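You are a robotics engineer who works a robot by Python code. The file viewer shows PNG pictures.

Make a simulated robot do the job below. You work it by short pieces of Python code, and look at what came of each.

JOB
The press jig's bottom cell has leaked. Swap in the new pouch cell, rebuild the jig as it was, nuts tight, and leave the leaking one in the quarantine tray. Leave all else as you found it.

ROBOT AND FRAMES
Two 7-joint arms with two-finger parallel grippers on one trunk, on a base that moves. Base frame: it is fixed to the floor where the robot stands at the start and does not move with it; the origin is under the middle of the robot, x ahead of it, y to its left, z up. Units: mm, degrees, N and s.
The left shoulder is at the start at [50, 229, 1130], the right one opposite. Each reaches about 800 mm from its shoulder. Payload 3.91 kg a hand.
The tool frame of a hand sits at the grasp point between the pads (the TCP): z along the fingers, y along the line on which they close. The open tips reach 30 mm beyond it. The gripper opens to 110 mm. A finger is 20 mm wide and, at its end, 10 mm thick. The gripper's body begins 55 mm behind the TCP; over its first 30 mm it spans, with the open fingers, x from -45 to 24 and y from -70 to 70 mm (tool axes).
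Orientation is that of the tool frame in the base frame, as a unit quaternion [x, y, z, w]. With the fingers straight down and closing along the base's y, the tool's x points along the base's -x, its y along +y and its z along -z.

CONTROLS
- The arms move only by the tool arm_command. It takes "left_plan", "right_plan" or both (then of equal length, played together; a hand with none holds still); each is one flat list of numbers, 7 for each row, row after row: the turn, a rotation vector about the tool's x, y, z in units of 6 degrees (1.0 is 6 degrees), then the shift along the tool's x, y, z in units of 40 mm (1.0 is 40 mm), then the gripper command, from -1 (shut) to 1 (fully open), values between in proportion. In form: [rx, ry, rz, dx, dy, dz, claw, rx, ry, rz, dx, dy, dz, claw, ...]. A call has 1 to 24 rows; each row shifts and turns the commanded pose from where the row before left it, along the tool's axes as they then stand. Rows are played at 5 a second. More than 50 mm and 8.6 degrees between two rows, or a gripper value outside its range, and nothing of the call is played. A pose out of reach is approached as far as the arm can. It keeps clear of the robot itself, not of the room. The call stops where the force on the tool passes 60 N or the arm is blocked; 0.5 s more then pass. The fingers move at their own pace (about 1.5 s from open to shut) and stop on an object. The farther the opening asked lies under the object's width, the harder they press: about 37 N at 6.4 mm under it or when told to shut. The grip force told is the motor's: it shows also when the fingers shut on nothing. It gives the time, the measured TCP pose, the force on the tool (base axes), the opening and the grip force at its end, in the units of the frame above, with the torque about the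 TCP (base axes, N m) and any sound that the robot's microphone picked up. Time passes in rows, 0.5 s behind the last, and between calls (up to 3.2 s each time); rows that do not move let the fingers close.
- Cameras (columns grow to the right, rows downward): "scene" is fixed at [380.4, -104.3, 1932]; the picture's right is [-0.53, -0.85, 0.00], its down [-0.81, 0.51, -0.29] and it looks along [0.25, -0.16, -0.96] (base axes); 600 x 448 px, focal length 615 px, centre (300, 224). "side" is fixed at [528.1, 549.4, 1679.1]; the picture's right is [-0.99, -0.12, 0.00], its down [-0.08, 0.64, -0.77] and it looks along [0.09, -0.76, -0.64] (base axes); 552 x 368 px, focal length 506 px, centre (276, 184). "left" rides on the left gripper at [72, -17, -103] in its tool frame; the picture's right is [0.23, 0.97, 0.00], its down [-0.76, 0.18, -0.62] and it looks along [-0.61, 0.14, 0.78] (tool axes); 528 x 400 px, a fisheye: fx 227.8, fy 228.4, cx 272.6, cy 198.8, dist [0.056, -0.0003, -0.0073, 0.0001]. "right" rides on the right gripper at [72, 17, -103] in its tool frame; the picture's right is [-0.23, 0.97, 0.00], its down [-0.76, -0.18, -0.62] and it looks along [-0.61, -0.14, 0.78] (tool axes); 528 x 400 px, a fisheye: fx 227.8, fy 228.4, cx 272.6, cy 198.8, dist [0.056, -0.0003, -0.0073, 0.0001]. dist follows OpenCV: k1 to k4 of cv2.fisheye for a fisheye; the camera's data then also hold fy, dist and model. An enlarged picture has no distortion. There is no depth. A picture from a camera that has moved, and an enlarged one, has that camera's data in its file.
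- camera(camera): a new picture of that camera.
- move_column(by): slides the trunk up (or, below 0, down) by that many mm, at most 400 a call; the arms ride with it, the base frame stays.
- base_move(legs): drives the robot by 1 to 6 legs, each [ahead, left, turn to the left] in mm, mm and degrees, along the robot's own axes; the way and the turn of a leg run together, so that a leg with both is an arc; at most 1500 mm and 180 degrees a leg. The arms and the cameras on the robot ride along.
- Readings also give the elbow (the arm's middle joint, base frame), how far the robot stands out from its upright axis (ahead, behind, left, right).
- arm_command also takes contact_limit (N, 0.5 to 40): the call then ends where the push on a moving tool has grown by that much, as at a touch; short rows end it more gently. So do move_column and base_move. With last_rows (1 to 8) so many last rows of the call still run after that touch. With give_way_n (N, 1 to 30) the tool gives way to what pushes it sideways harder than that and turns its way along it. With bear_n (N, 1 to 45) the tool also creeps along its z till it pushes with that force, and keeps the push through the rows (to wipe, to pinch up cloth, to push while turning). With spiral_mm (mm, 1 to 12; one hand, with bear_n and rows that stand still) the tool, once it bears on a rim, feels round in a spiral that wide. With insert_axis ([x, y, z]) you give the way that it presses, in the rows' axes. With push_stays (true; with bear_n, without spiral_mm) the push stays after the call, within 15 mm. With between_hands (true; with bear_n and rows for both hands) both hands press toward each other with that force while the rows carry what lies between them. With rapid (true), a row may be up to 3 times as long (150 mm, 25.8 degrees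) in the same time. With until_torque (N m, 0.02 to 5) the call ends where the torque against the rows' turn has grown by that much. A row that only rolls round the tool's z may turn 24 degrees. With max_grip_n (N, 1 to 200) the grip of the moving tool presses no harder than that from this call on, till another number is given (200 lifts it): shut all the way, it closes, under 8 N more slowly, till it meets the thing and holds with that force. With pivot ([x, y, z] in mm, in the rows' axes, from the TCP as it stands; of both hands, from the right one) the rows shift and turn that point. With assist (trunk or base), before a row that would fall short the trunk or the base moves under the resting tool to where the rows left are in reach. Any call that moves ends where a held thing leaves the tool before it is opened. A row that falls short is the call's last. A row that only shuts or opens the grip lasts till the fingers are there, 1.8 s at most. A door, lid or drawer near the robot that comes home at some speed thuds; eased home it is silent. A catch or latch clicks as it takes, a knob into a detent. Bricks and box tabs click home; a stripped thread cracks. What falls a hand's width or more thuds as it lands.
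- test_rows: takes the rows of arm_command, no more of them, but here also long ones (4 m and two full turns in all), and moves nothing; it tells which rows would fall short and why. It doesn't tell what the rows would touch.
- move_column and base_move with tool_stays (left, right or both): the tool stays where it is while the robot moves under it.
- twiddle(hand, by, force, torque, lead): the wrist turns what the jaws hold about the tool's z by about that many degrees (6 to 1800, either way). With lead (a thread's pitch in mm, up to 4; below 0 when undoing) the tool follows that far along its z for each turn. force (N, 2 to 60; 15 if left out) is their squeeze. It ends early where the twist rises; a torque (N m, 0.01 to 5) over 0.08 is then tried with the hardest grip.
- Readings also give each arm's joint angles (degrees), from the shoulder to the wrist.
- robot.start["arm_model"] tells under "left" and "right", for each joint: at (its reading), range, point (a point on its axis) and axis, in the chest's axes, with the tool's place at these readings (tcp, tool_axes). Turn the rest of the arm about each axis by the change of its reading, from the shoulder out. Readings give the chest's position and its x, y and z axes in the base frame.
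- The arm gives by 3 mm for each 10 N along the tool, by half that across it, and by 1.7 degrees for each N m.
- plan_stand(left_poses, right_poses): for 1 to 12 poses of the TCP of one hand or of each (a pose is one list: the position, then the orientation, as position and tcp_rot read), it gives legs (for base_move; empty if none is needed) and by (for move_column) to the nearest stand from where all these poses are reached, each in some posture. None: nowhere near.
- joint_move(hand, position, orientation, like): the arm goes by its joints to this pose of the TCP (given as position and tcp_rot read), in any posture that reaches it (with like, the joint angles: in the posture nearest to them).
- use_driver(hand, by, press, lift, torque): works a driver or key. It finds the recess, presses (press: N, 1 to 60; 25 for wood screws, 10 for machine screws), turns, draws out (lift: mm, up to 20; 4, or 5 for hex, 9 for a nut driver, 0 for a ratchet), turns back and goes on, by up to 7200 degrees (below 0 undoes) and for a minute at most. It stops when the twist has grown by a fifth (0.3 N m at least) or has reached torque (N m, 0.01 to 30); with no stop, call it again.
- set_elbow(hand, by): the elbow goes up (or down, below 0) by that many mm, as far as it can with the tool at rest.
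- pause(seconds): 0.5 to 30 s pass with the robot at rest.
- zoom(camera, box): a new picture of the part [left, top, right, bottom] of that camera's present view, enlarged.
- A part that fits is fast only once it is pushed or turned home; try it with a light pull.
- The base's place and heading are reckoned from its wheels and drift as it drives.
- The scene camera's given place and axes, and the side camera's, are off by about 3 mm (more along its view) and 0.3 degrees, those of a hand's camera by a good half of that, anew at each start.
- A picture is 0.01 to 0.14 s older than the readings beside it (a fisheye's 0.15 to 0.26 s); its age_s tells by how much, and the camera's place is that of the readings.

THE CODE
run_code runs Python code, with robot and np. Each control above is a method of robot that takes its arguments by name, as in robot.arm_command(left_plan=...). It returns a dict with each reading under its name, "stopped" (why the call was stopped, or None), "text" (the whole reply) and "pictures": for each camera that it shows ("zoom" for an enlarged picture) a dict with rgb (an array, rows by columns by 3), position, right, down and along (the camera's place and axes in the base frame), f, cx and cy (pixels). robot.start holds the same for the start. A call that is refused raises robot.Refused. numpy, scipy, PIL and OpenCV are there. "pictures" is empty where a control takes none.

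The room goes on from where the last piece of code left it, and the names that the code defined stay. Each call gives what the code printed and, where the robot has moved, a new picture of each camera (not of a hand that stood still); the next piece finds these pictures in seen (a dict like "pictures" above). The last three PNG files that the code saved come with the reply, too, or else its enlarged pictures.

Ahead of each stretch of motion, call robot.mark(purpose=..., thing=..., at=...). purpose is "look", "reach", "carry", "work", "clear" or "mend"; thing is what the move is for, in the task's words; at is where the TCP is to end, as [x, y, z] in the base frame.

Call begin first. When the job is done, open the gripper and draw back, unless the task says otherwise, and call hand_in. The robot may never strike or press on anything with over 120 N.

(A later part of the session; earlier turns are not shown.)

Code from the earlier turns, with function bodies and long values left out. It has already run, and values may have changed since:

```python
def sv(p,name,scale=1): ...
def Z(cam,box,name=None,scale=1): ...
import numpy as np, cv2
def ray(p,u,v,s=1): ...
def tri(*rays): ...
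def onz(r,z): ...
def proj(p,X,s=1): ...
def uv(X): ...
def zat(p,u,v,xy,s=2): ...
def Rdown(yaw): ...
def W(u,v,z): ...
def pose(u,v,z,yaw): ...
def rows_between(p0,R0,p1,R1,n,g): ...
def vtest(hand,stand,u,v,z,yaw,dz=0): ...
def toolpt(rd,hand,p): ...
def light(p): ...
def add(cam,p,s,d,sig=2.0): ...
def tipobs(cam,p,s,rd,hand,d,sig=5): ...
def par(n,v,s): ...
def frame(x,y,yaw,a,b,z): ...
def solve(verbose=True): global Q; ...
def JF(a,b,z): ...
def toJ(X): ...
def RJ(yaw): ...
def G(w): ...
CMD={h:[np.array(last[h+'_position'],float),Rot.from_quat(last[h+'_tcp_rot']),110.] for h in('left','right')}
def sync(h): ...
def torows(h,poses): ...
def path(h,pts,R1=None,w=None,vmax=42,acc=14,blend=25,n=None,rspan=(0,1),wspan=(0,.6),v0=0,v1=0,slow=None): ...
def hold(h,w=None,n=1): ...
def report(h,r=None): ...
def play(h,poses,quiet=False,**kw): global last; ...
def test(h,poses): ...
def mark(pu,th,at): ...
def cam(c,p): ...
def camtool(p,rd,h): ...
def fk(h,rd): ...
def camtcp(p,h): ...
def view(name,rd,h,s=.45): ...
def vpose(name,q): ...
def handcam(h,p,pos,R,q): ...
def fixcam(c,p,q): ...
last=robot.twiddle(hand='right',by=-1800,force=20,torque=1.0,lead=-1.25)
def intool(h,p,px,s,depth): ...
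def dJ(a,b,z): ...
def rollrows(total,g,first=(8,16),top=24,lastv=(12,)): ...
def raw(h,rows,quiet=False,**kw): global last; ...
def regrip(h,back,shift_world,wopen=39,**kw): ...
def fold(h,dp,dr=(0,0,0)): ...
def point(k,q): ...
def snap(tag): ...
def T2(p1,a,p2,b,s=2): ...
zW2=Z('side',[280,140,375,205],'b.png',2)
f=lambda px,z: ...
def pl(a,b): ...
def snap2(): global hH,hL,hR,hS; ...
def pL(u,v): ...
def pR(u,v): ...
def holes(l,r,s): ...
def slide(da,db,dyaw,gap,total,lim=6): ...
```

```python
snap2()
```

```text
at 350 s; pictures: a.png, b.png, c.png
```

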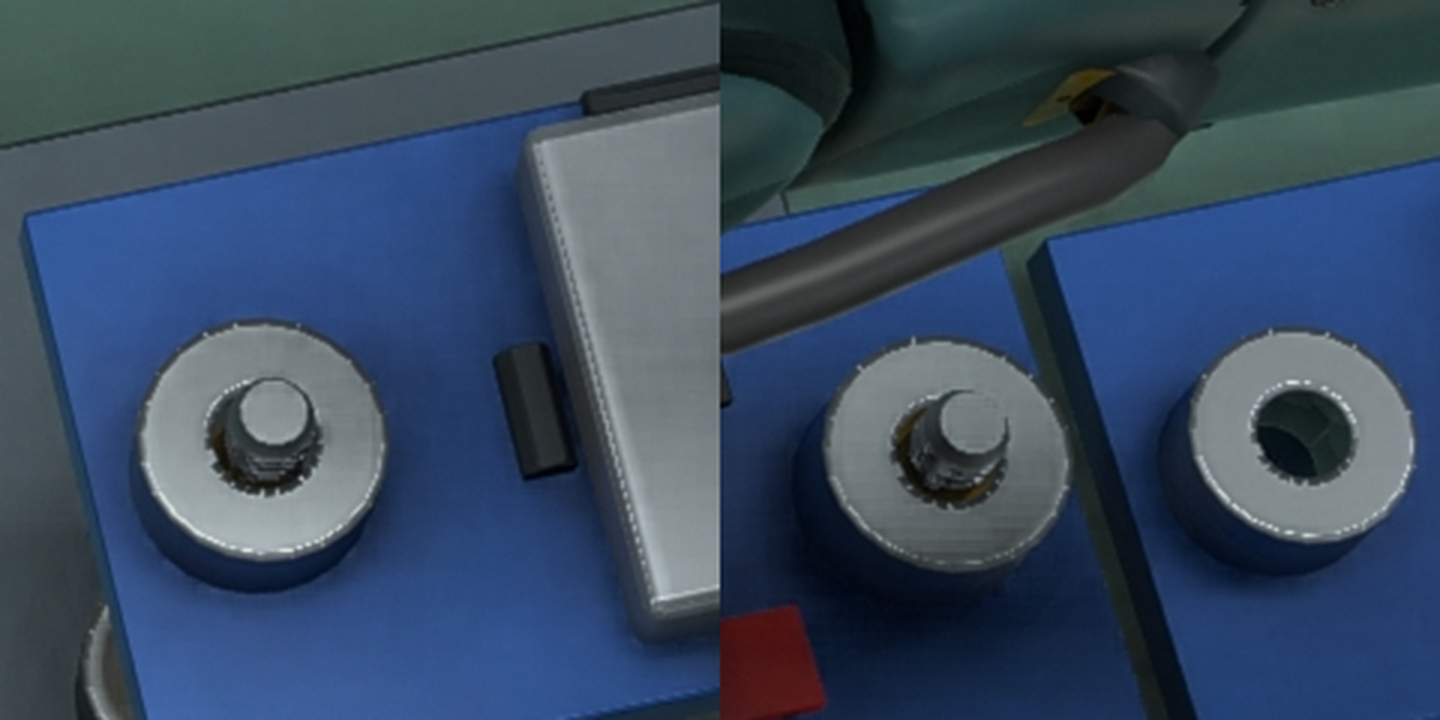

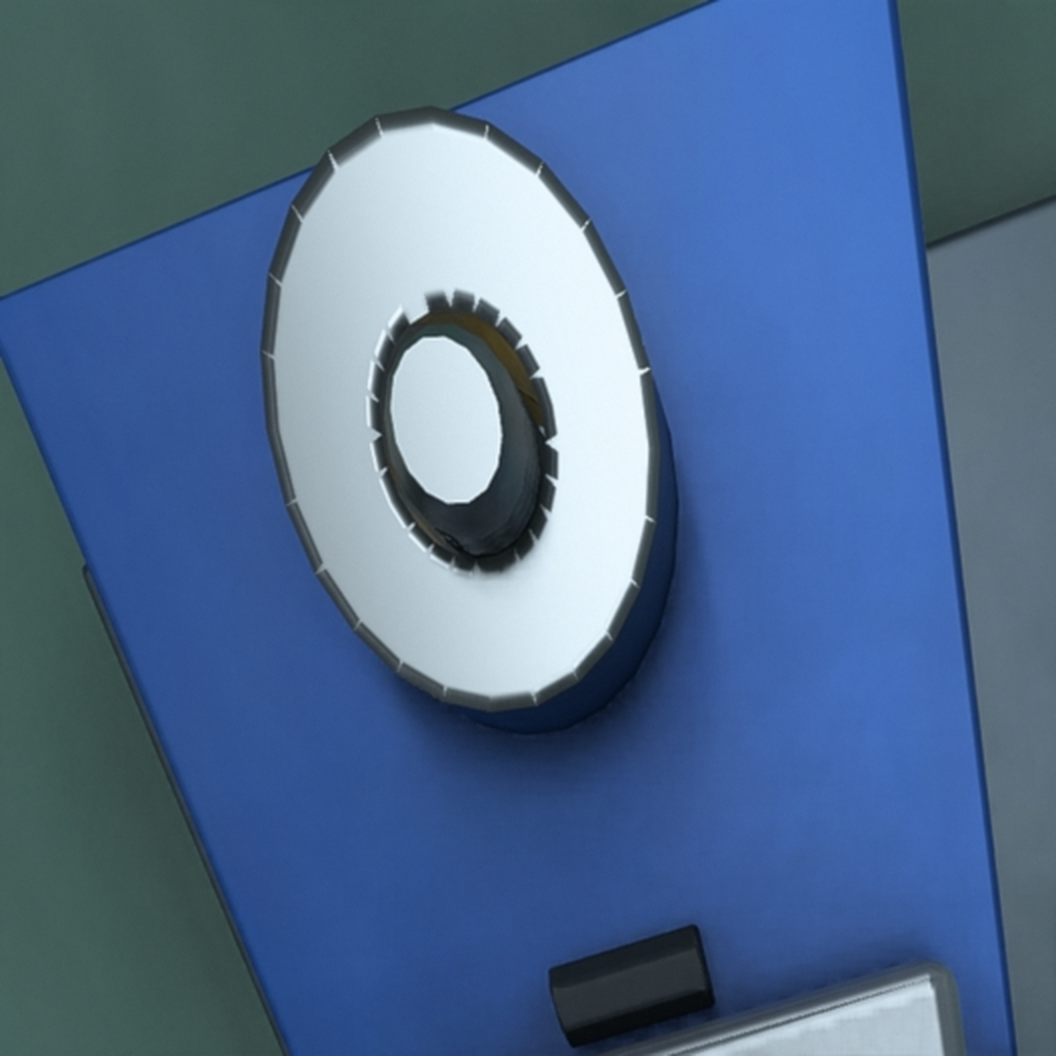

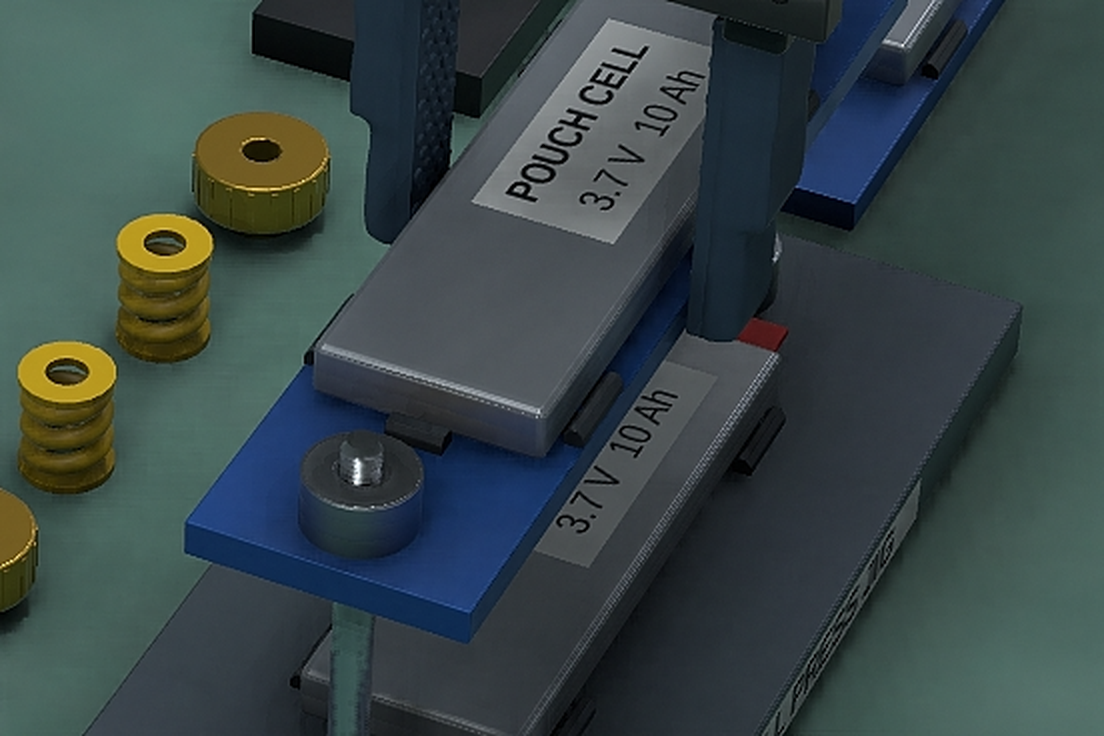

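```python
cH,yH=holes((264,438),(948,453),(361,468))
cs=cam('side',zW2);print('thread end z',zat(cs,296,496,JF(-1.4,104,0)))
_=Z('side',[292,170,322,190],'a.png',2)
print(toJ(CMD['right'][0]))
```

```text
L [ -0.37 100.68 970.92] R [ -0.57 -99.14 970.92] centre [ -0.47   0.77 970.92] yaw -0.06 err 0.13
thread end z 959.5282479568386
[  1.7   1.2 913.9]
at 350 s; pictures: a.png
```

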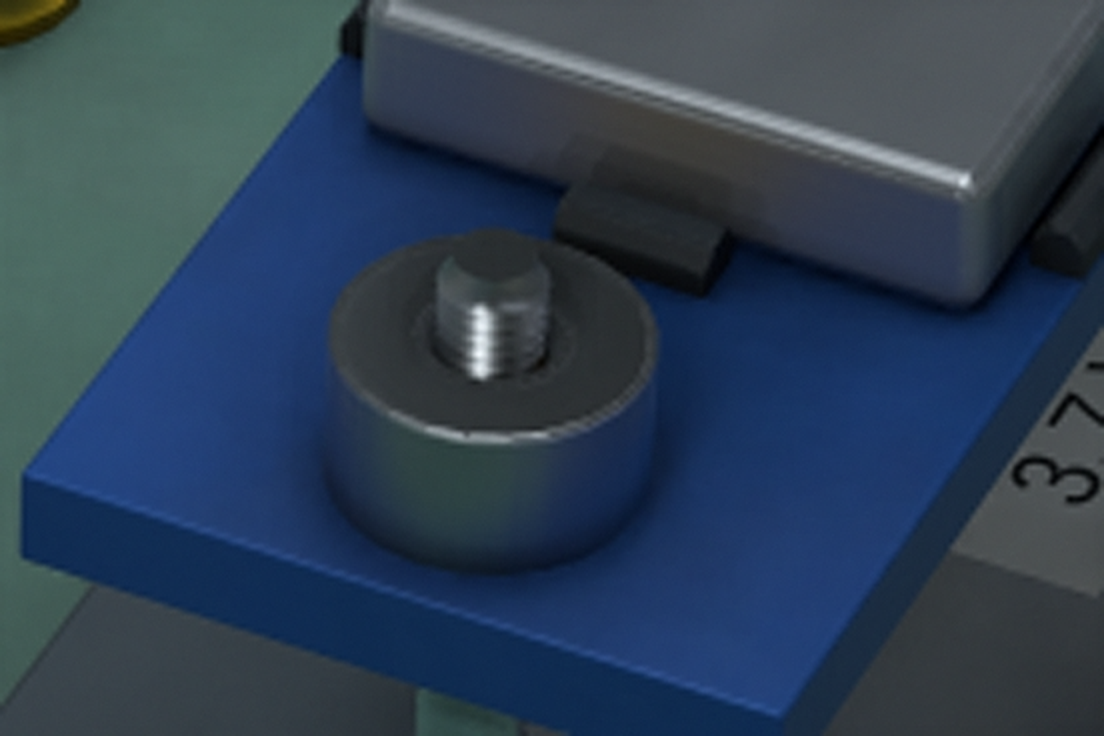

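```python
CMD['right'][0][2]=981.4
c=CMD['right'][0].copy();R0=CMD['right'][1];w=CMD['right'][2]
zs=[-.4,0.6,2,4,6.5,9.5,13,17]
mark('mend','lower blue plate with its cell',JF(0,0,918))
play('right',[(c+dJ(.6,-.6,-z),R0,w) for z in zs],contact_limit=10)
```

```text
[right t=352.1] J=[  0.4   0.1 963.6] meas-cmd=[-1.9 -0.5 -0.8] drot=[ 0.09 -0.07 -0.07] F=[-0.1 -0.6 -4.2] T=[0.02 0.01 0.  ] w=57.3 gf=37.0 stop=None
    right joints allow a turn about the tool's z of: [170.0, -170.0]
at 352 s; pictures: scene, right, side
```

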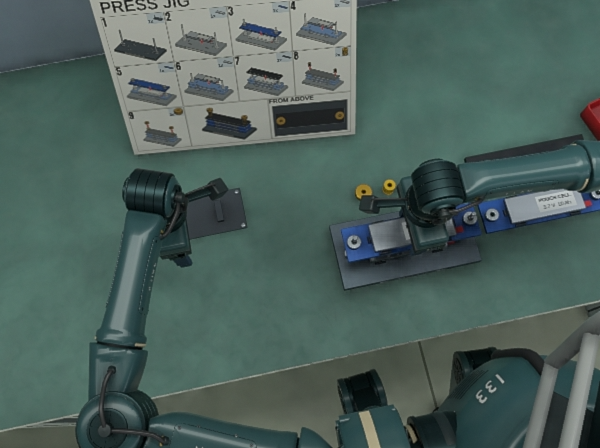

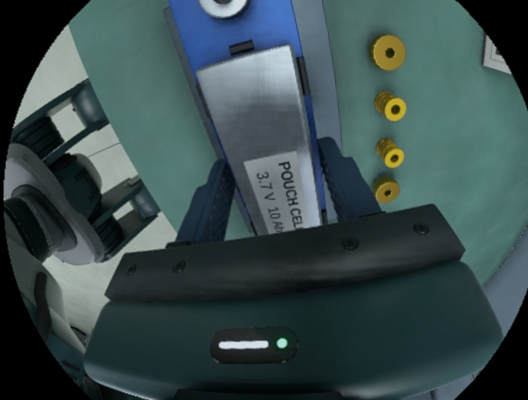

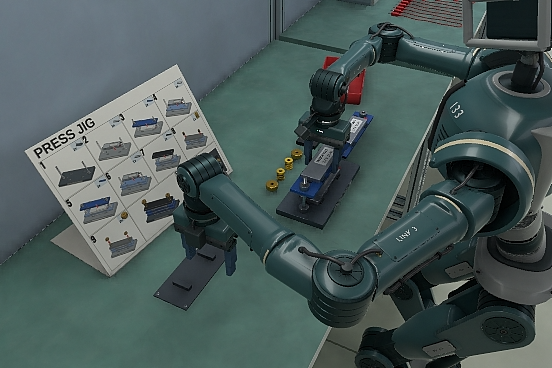

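```python
c=CMD['right'][0].copy()
zs=list(np.arange(4,41,4.))+[42.5,44.5,46,47.5,49,50.5]
mark('carry','lower blue plate with its cell',JF(0,0,918))
play('right',[(c+dJ(0,0,-z),R0,w) for z in zs],contact_limit=9)
```

```text
[right t=355.9] J=[  1.    0.8 918. ] meas-cmd=[-1.3  0.2  4.1] drot=[-0.07 -0.09 -0.07] F=[-0.3  0.3 -2.1] T=[-0.03  0.01  0.  ] w=57.3 gf=36.9 stop=stopped in row 16 (right hand): the force on the tool changed by as much as was asked; the commanded pose now lies on the row's line, as far along as the tool got
    right joints allow a turn about the tool's z of: [170.0, -170.0] | stopped in row 16 (right hand): the force on the tool changed by as much as was asked; the commanded pose now lies on the row's line, as far along as the tool got
at 356 s; pictures: scene, right, side
```

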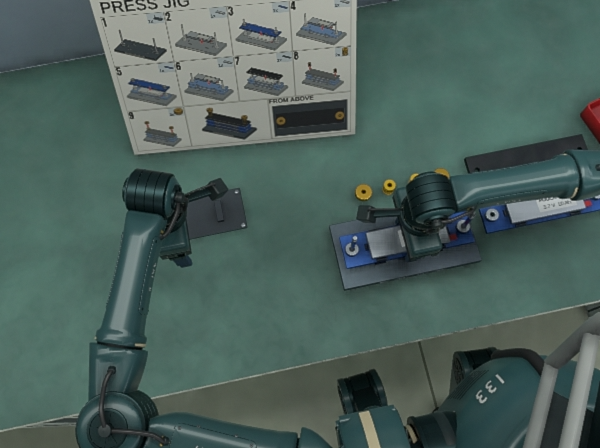

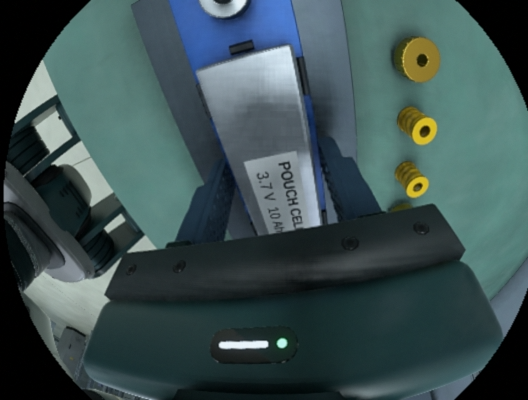

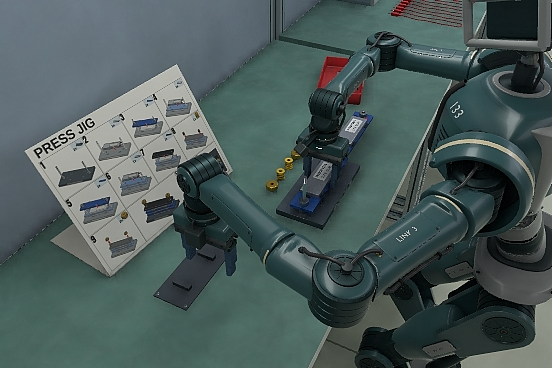

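```python
zY=Z('side',[275,160,367,221],'a.png',2)
zY2=Z('scene',[315,210,415,285],'b.png',2)
```

```text
at 356 s; pictures: a.png, b.png
```

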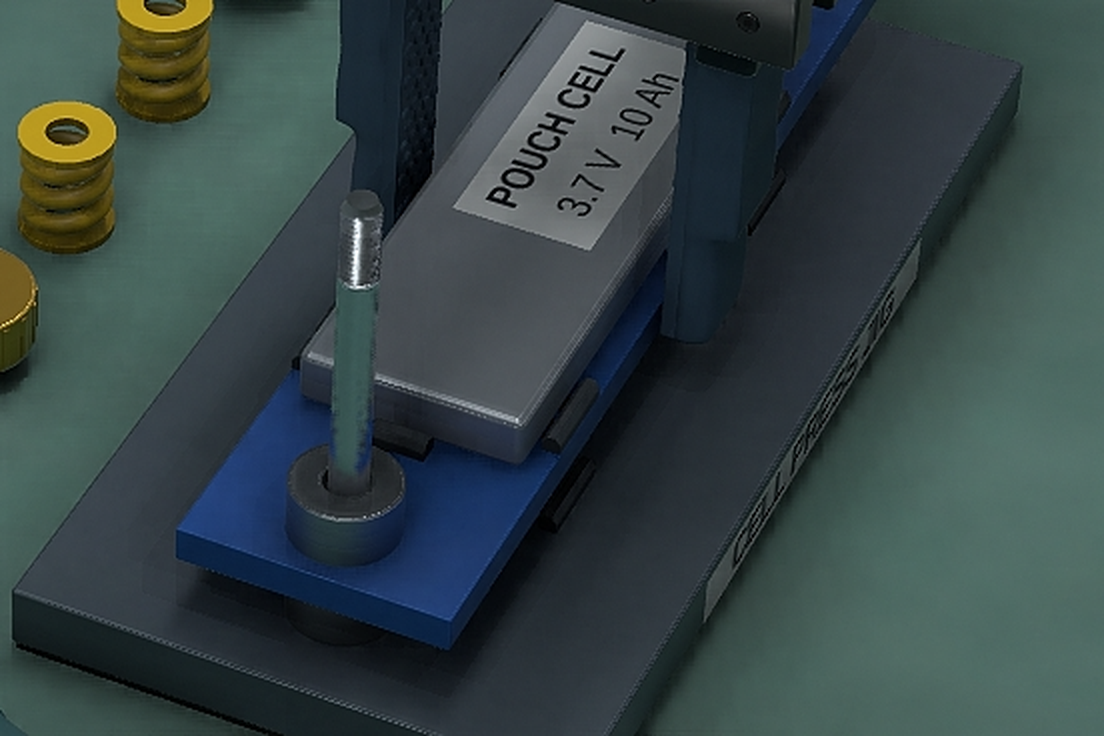

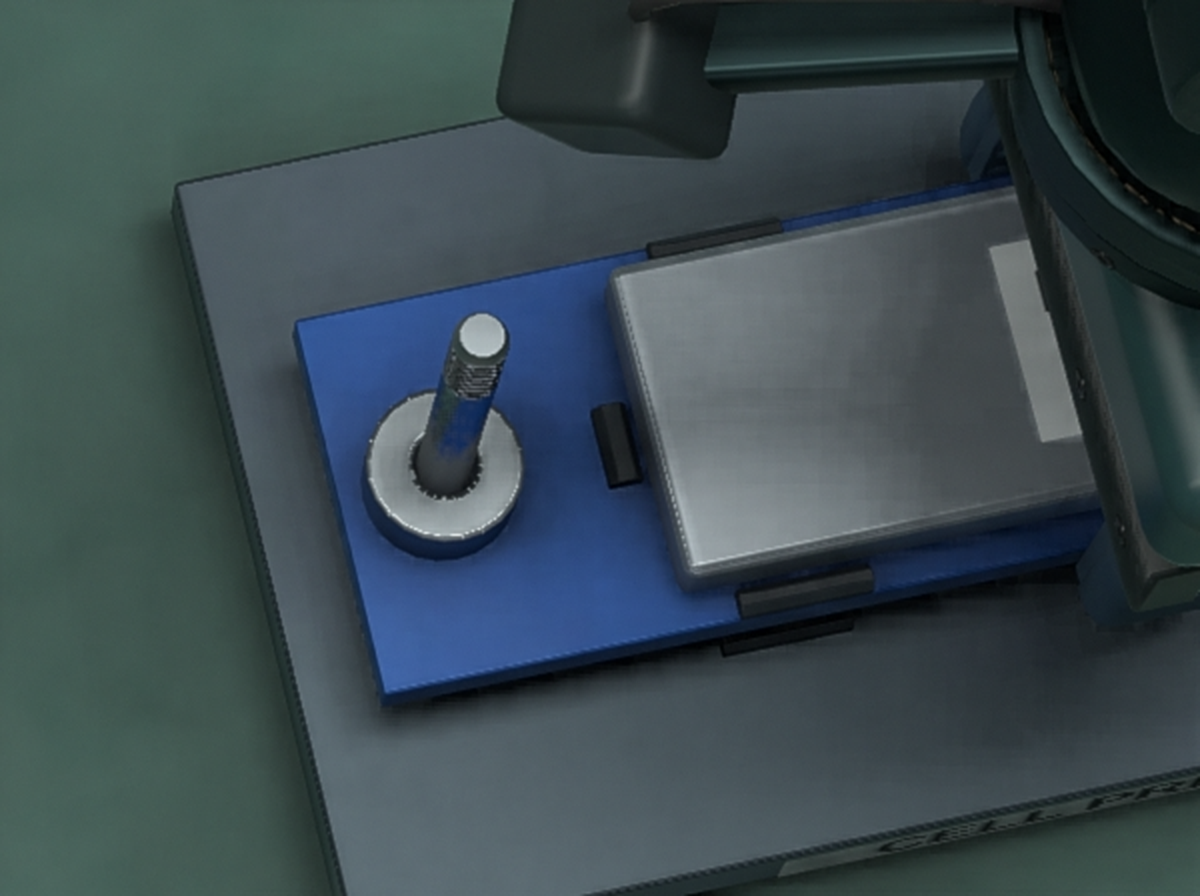

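```python
print(T2(zY2,(296,321),zY,(176,528)),T2(zY2,(386,694),zY,(452,622)))
CMD['right'][0][2]=918.0;fold('right',(-1.4,0,0))
ps=hold('right',74,1);CMD['right'][2]=74
c=CMD['right'][0].copy()
ps+=path('right',[[c[0],c[1],1035],JF(17.5,-266,1035),JF(17.5,-266,891.8)],RJ(-89.95),blend=[55,75],vmax=45,acc=12,slow=(0,22,12))
ps+=[(ps[-1][0],ps[-1][1],0)]*2
print(len(ps),[toJ(p[0]).round().tolist() for p in ps])
mark('reach','upper blue plate with its cell',ps[-1][0])
play('right',ps,max_grip_n=200)
zX=Z('right',[165,0,305,10],'a.png',1);rdX=last
```

```text
(array([ 29.56, 114.44, 895.26]), np.float64(0.12)) (array([-28.14, 114.29, 894.81]), np.float64(0.16))
22 [[1.0, 1.0, 918.0], [1.0, 1.0, 924.0], [1.0, 1.0, 943.0], [1.0, 1.0, 973.0], [1.0, -2.0, 1002.0], [2.0, -14.0, 1022.0], [3.0, -34.0, 1033.0], [5.0, -63.0, 1035.0], [7.0, -104.0, 1035.0], [10.0, -149.0, 1035.0], [13.0, -189.0, 1035.0], [15.0, -218.0, 1032.0], [16.0, -241.0, 1022.0], [17.0, -256.0, 1005.0], [17.0, -264.0, 981.0], [18.0, -266.0, 951.0], [18.0, -266.0, 925.0], [18.0, -266.0, 910.0], [18.0, -266.0, 898.0], [18.0, -266.0, 892.0], [18.0, -266.0, 892.0], [18.0, -266.0, 892.0]]
[right t=361.6] J=[  17.7 -265.7  891.4] meas-cmd=[ 0.2  0.3 -0.4] drot=[-0.07 -0.09  0.03] F=[0.2 0.2 0.2] T=[-0.05  0.04  0.03] w=57.3 gf=36.9 stop=None
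    right joints allow a turn about the tool's z of: [200.0, -140.0]
at 362 s; pictures: scene, right, side, a.png
```

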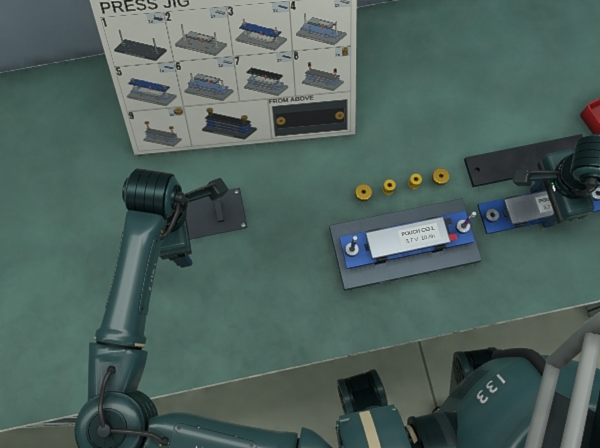

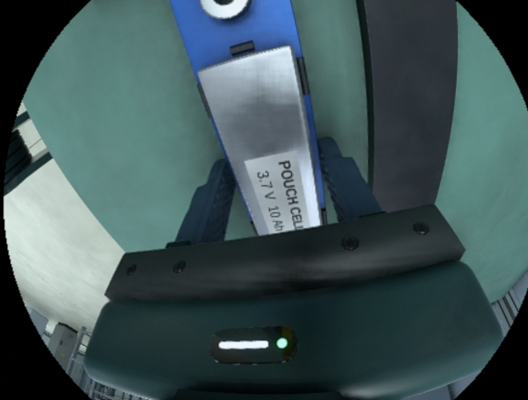

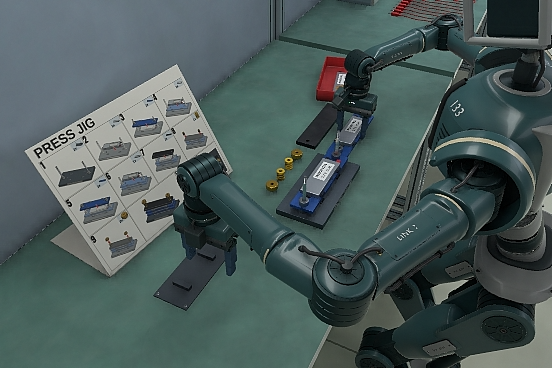

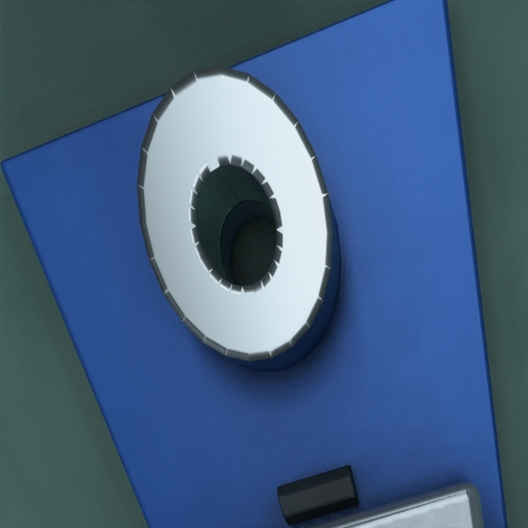

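```python
c=CMD['right'][0].copy()
ps=path('right',[c+[0,0,146],JF(.5,1.4,1038),JF(.5,1.4,1015)],RJ(-89.75),blend=[55,20],vmax=40,acc=9,slow=(5,8,6))
mark('carry','upper blue plate with its cell',JF(0,0,938))
play('right',ps)
```

```text
[right t=365.7] J=[  -0.3    1.6 1014.7] meas-cmd=[-0.8  0.2 -0.3] drot=[-0.07 -0.09 -0.17] F=[ 0.1  0.7 -5.4] T=[0.02 0.01 0.02] w=57.3 gf=37.0 stop=None
    right joints allow a turn about the tool's z of: [220.0, -170.0]
at 366 s; pictures: scene, right, side
```

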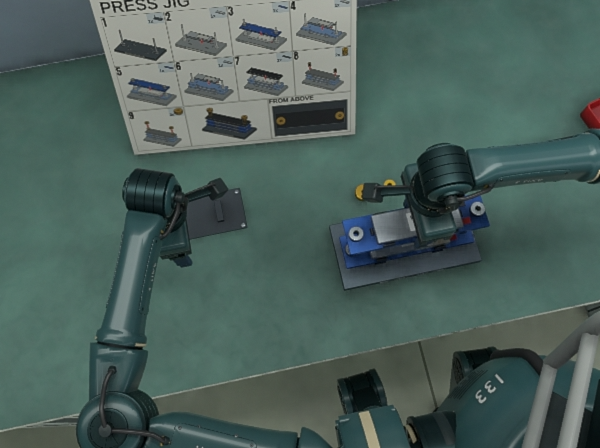

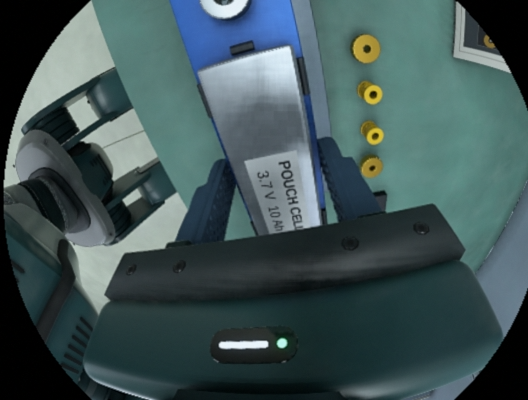

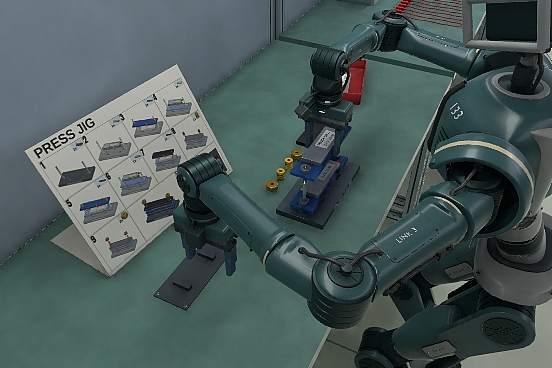

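```python
snap2()
```

```text
at 366 s; pictures: a.png, b.png, c.png
```

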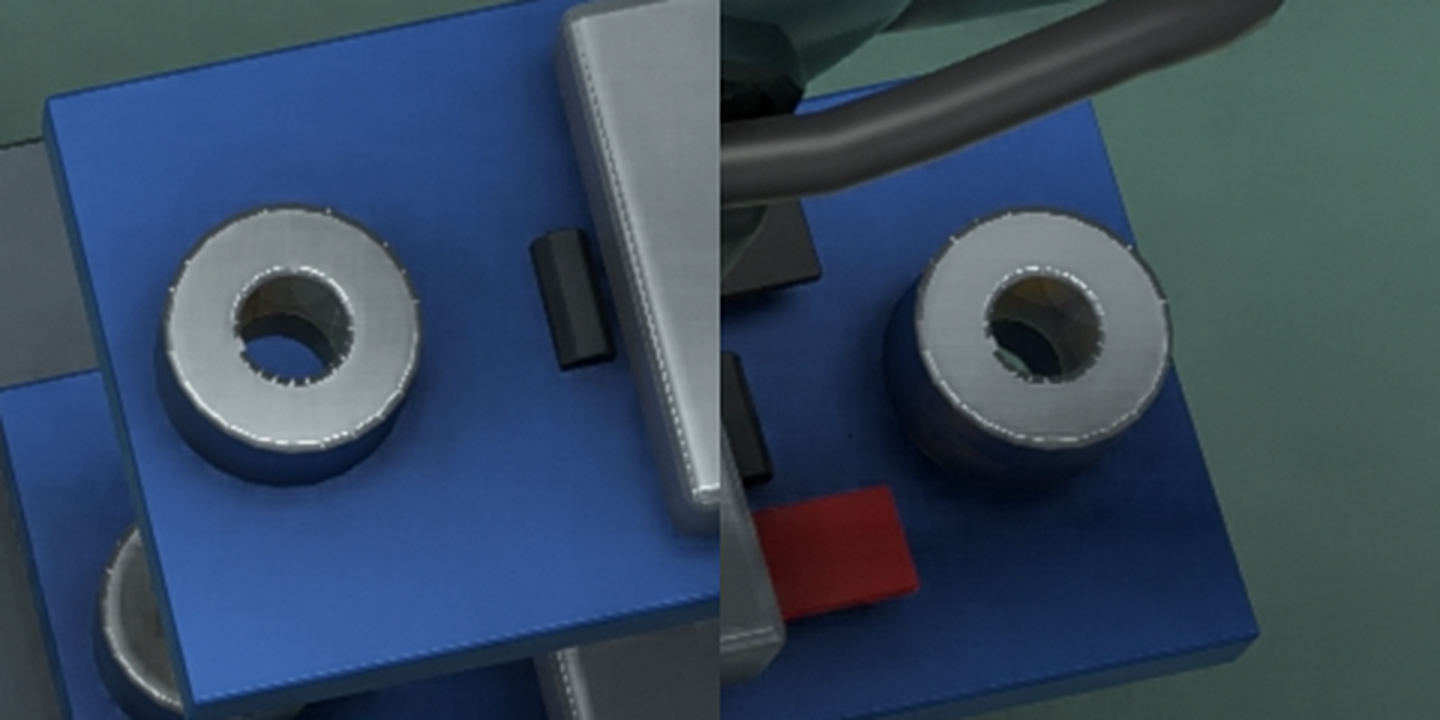

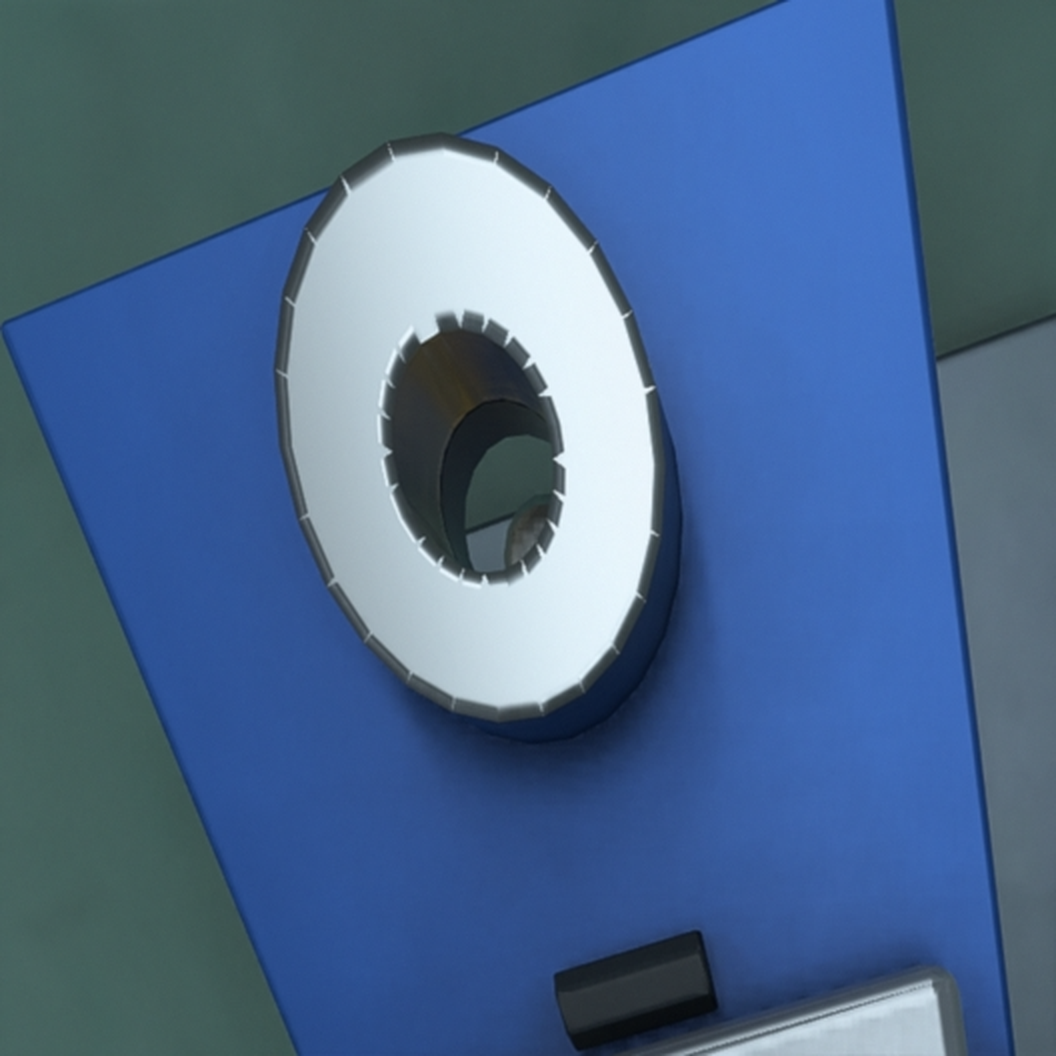

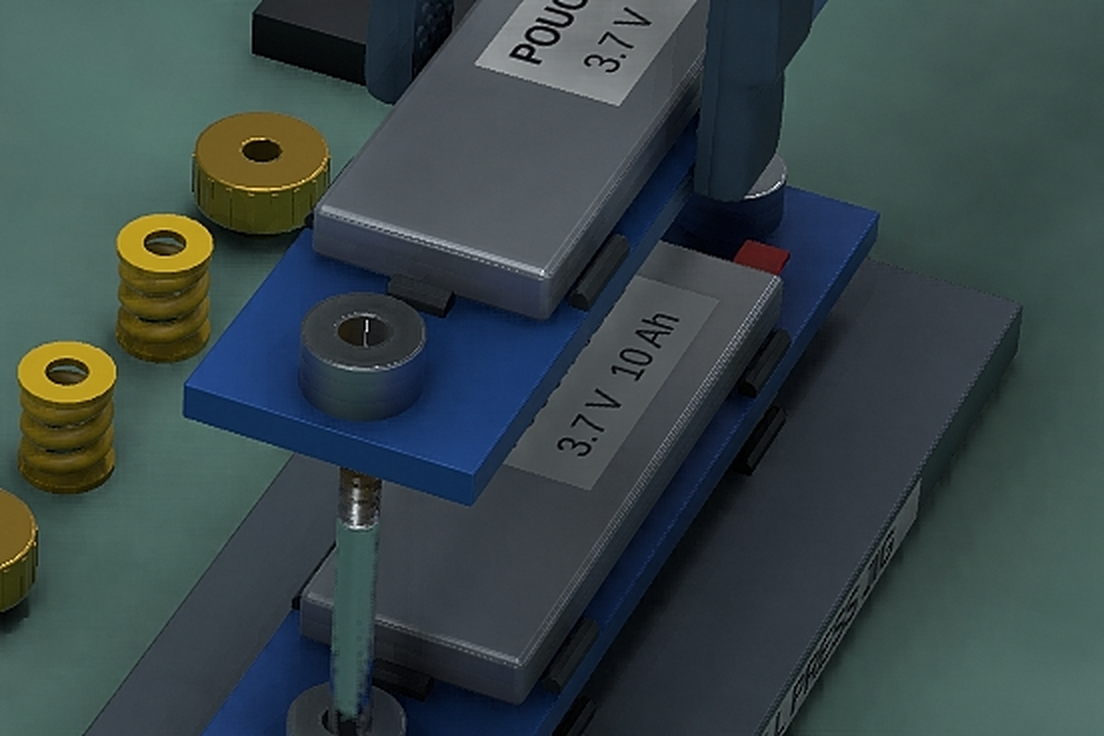

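```python
cH,yH=holes((293,326),(1045,325),(364,330))
```

```text
L [   0.86  100.41 1002.7 ] R [   0.95  -99.87 1002.7 ] centre [   0.9     0.27 1002.7 ] yaw 0.03 err 0.05
at 366 s; pictures: none, as the robot has not moved
```

```python
c=CMD['right'][0].copy();R0=CMD['right'][1];w=CMD['right'][2]
zs=[1.5,4,6.5,9,12,15,18,21,24,27,30,33,37,45,53,61,68,71.5,73.5,75,76.5,78,79.5]
play('right',[(c+dJ(-.35,-.45,-z),R0,w) for z in zs],contact_limit=9)
```

```text
[right t=371.5] J=[  0.8   1.  939.5] meas-cmd=[0.7 0.1 4. ] drot=[ 0.35 -0.1  -0.1 ] F=[-0.3 -0.1 -2. ] T=[ 0.22 -0.    0.05] w=57.3 gf=36.4 stop=stopped in row 23 (right hand): the force on the tool changed by as much as was asked; the commanded pose now lies on the row's line, as far along as the tool got
    right joints allow a turn about the tool's z of: [170.0, -170.0] | stopped in row 23 (right hand): the force on the tool changed by as much as was asked; the commanded pose now lies on the row's line, as far along as the tool got
at 372 s; pictures: scene, right, side
```

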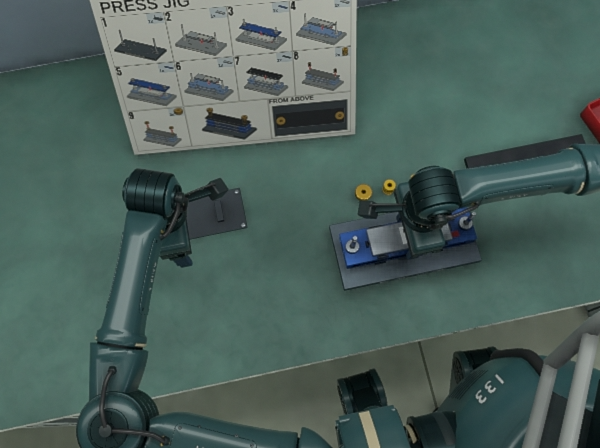

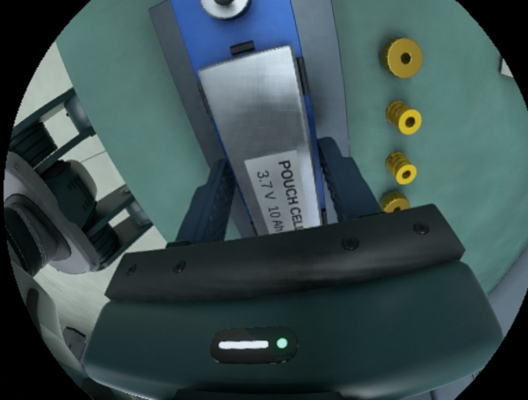

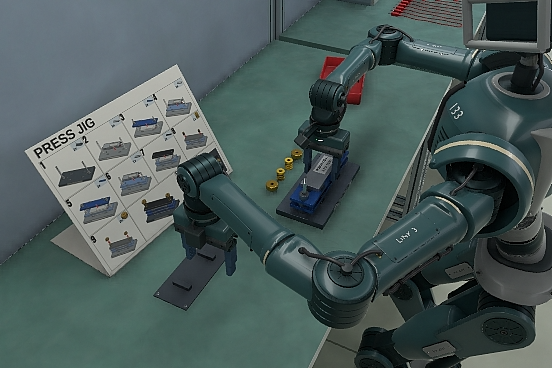

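```python
CMD['right'][0][2]=939.4
ps=hold('right',74,1);CMD['right'][2]=74
c=CMD['right'][0].copy()
ps+=path('right',[[c[0],c[1],1030],JF(108.9,-267.5,1030),JF(108.9,-267.5,892.3)],RJ(-89.95),blend=[55,75],vmax=45,acc=12,slow=(0,22,12))
ps+=[(ps[-1][0],ps[-1][1],0)]*2
print(len(ps),[toJ(p[0]).round().tolist() for p in ps])
mark('reach','top plate',ps[-1][0])
play('right',ps,max_grip_n=200)
zX=Z('right',[165,0,305,10],'a.png',2);rdX=last
zM1b=Z('scene',[335,190,490,290],'b.png',2)
zM2b=Z('side',[280,135,375,200],'c.png',2)
```

```text
22 [[0.0, 1.0, 939.0], [0.0, 1.0, 946.0], [0.0, 1.0, 963.0], [1.0, -0.0, 990.0], [4.0, -9.0, 1012.0], [11.0, -25.0, 1026.0], [21.0, -50.0, 1030.0], [34.0, -83.0, 1030.0], [51.0, -124.0, 1030.0], [67.0, -164.0, 1030.0], [81.0, -198.0, 1030.0], [91.0, -223.0, 1027.0], [99.0, -244.0, 1017.0], [105.0, -257.0, 1001.0], [108.0, -266.0, 978.0], [109.0, -268.0, 949.0], [109.0, -268.0, 924.0], [109.0, -268.0, 910.0], [109.0, -268.0, 898.0], [109.0, -268.0, 892.0], [109.0, -268.0, 892.0], [109.0, -268.0, 892.0]]
[right t=377.0] J=[ 109.1 -267.6  891.5] meas-cmd=[ 0.2 -0.1 -0.8] drot=[-0.23 -0.12  0.03] F=[-0.   0.1  0.3] T=[ 0.06 -0.07 -0.01] w=57.6 gf=36.8 stop=None
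    right joints allow a turn about the tool's z of: [210.0, -130.0]
at 377 s; pictures: scene, right, side, a.png, b.png, c.png
```

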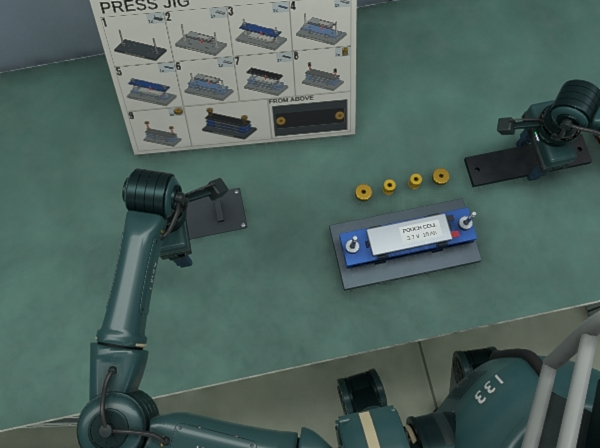

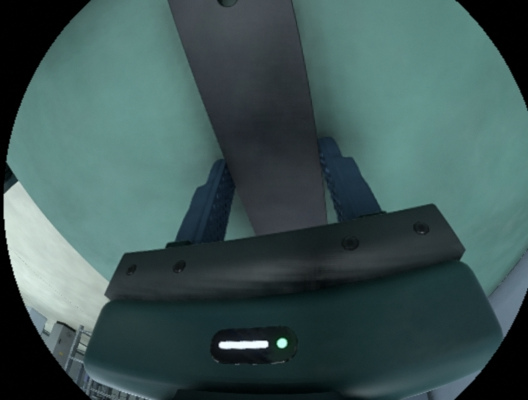

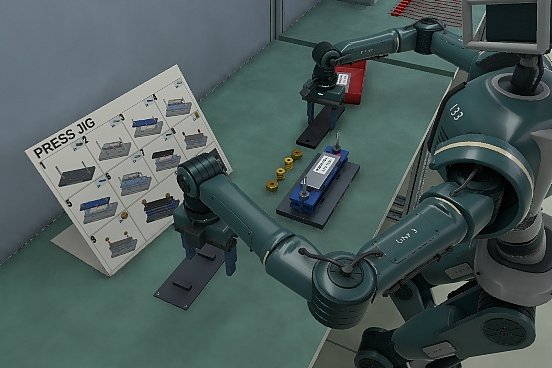

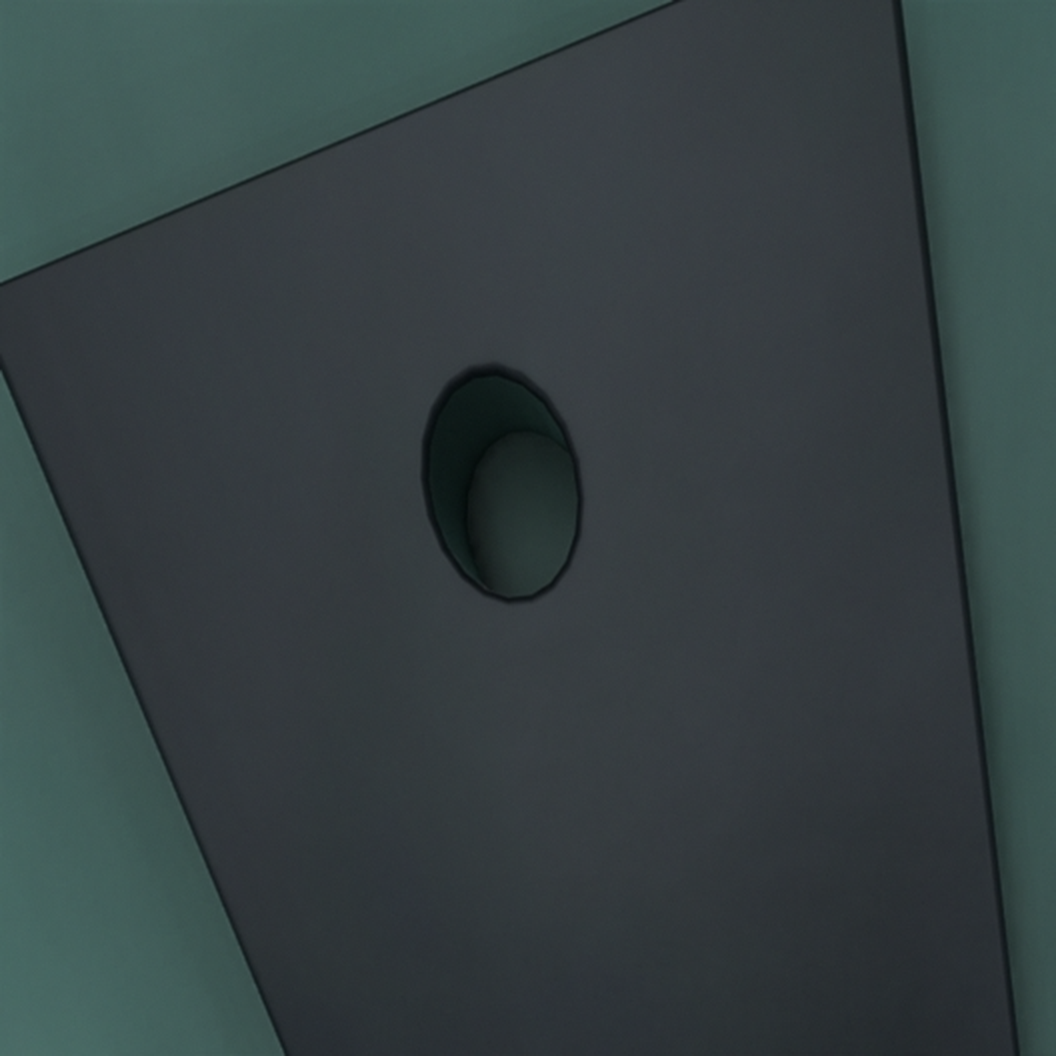

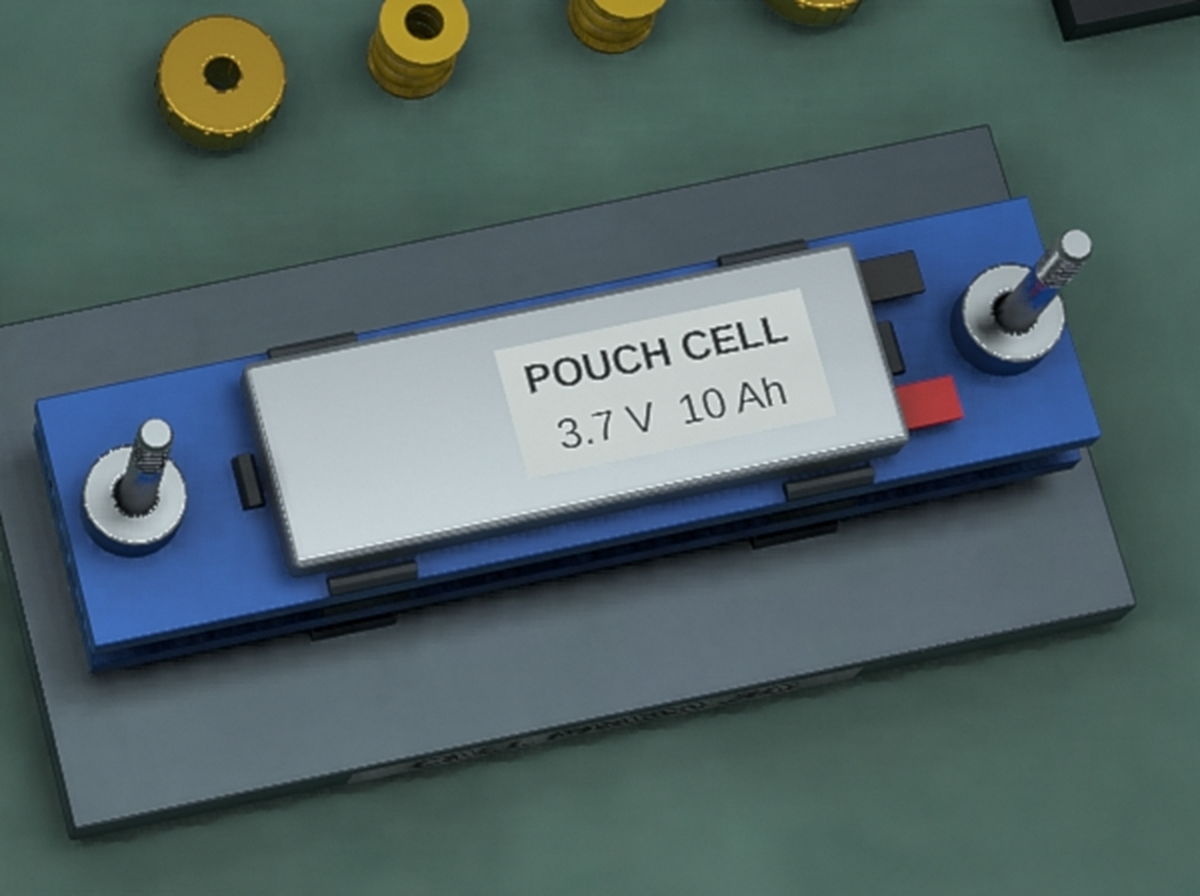

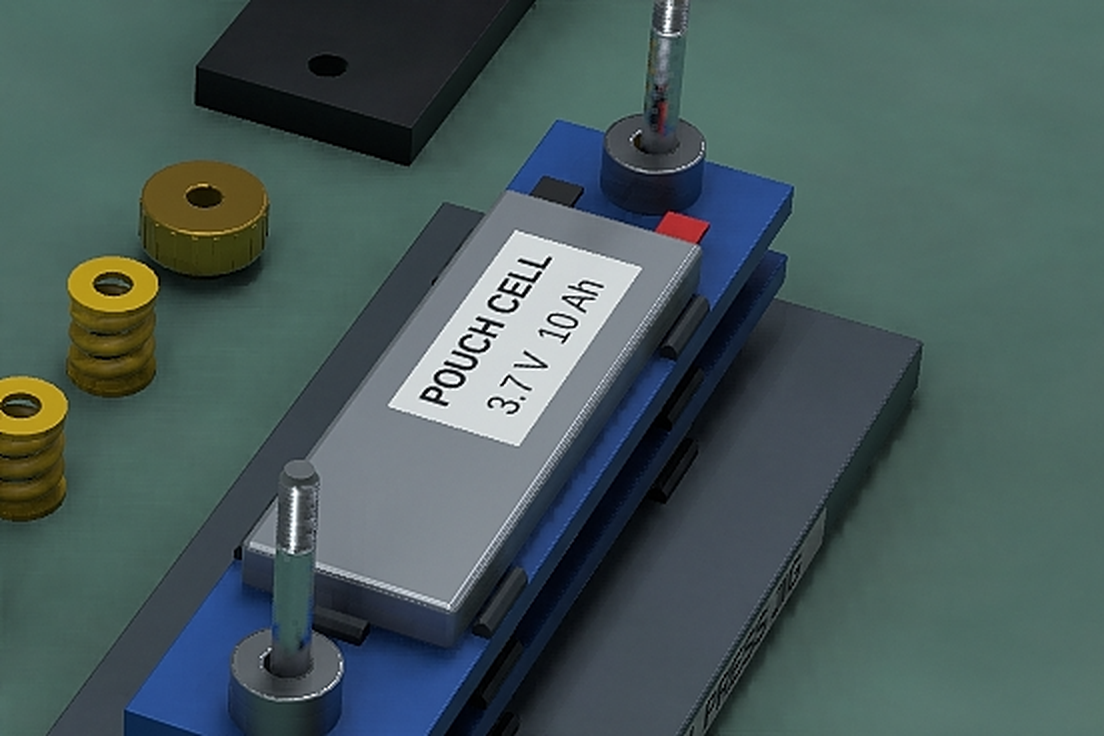

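```python
c=CMD['right'][0].copy()
ps=path('right',[c+[0,0,146],JF(-.3,1.0,1038),JF(-.3,1.0,1015)],RJ(-89.75),blend=[60,20],vmax=42,acc=10,slow=(5,8,6))
print([toJ(p[0]).round().tolist() for p in ps])
mark('carry','top plate',JF(0,0,959))
play('right',ps)
```

```text
[[109.0, -268.0, 897.0], [109.0, -268.0, 907.0], [109.0, -268.0, 926.0], [109.0, -268.0, 955.0], [109.0, -267.0, 984.0], [107.0, -263.0, 1006.0], [104.0, -254.0, 1023.0], [97.0, -239.0, 1033.0], [89.0, -219.0, 1038.0], [79.0, -193.0, 1038.0], [65.0, -159.0, 1038.0], [49.0, -121.0, 1038.0], [34.0, -84.0, 1038.0], [20.0, -50.0, 1038.0], [10.0, -24.0, 1038.0], [3.0, -7.0, 1036.0], [0.0, 0.0, 1025.0], [-0.0, 1.0, 1019.0], [-0.0, 1.0, 1015.0]]
[right t=381.2] J=[   0.     0.1 1014.4] meas-cmd=[ 0.3 -0.9 -0.6] drot=[-0.23 -0.12 -0.26] F=[-0.5 -0.2 -4.4] T=[-0.01 -0.01  0.02] w=57.6 gf=37.2 stop=None
    right joints allow a turn about the tool's z of: [180.0, -170.0]
at 381 s; pictures: scene, right, side
```

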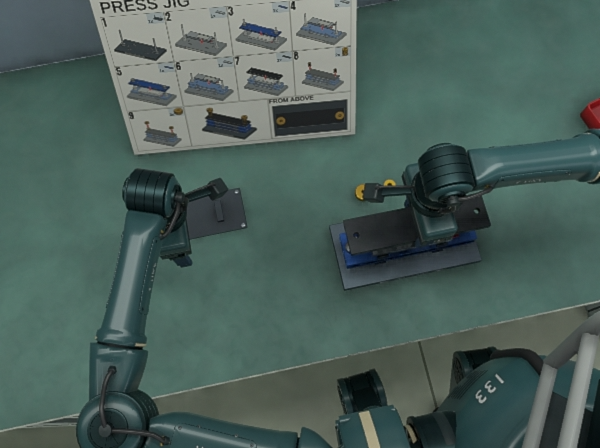

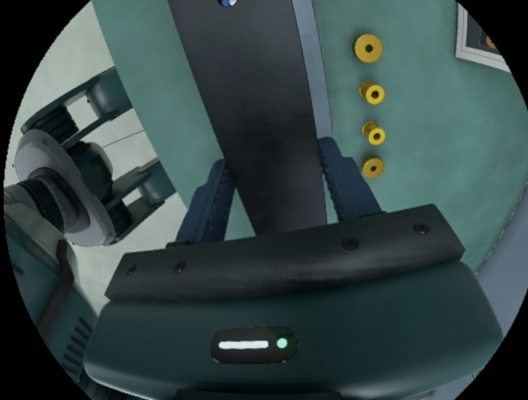

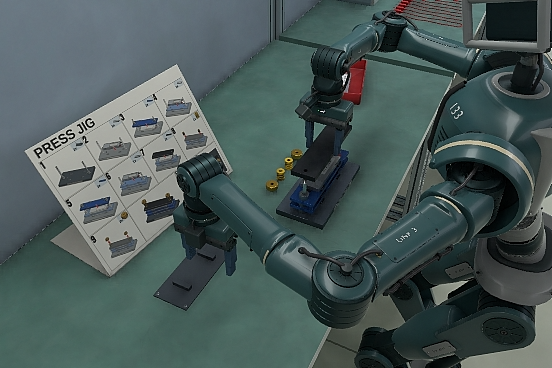

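```python
snap2()
```

```text
at 381 s; pictures: a.png, b.png, c.png
```

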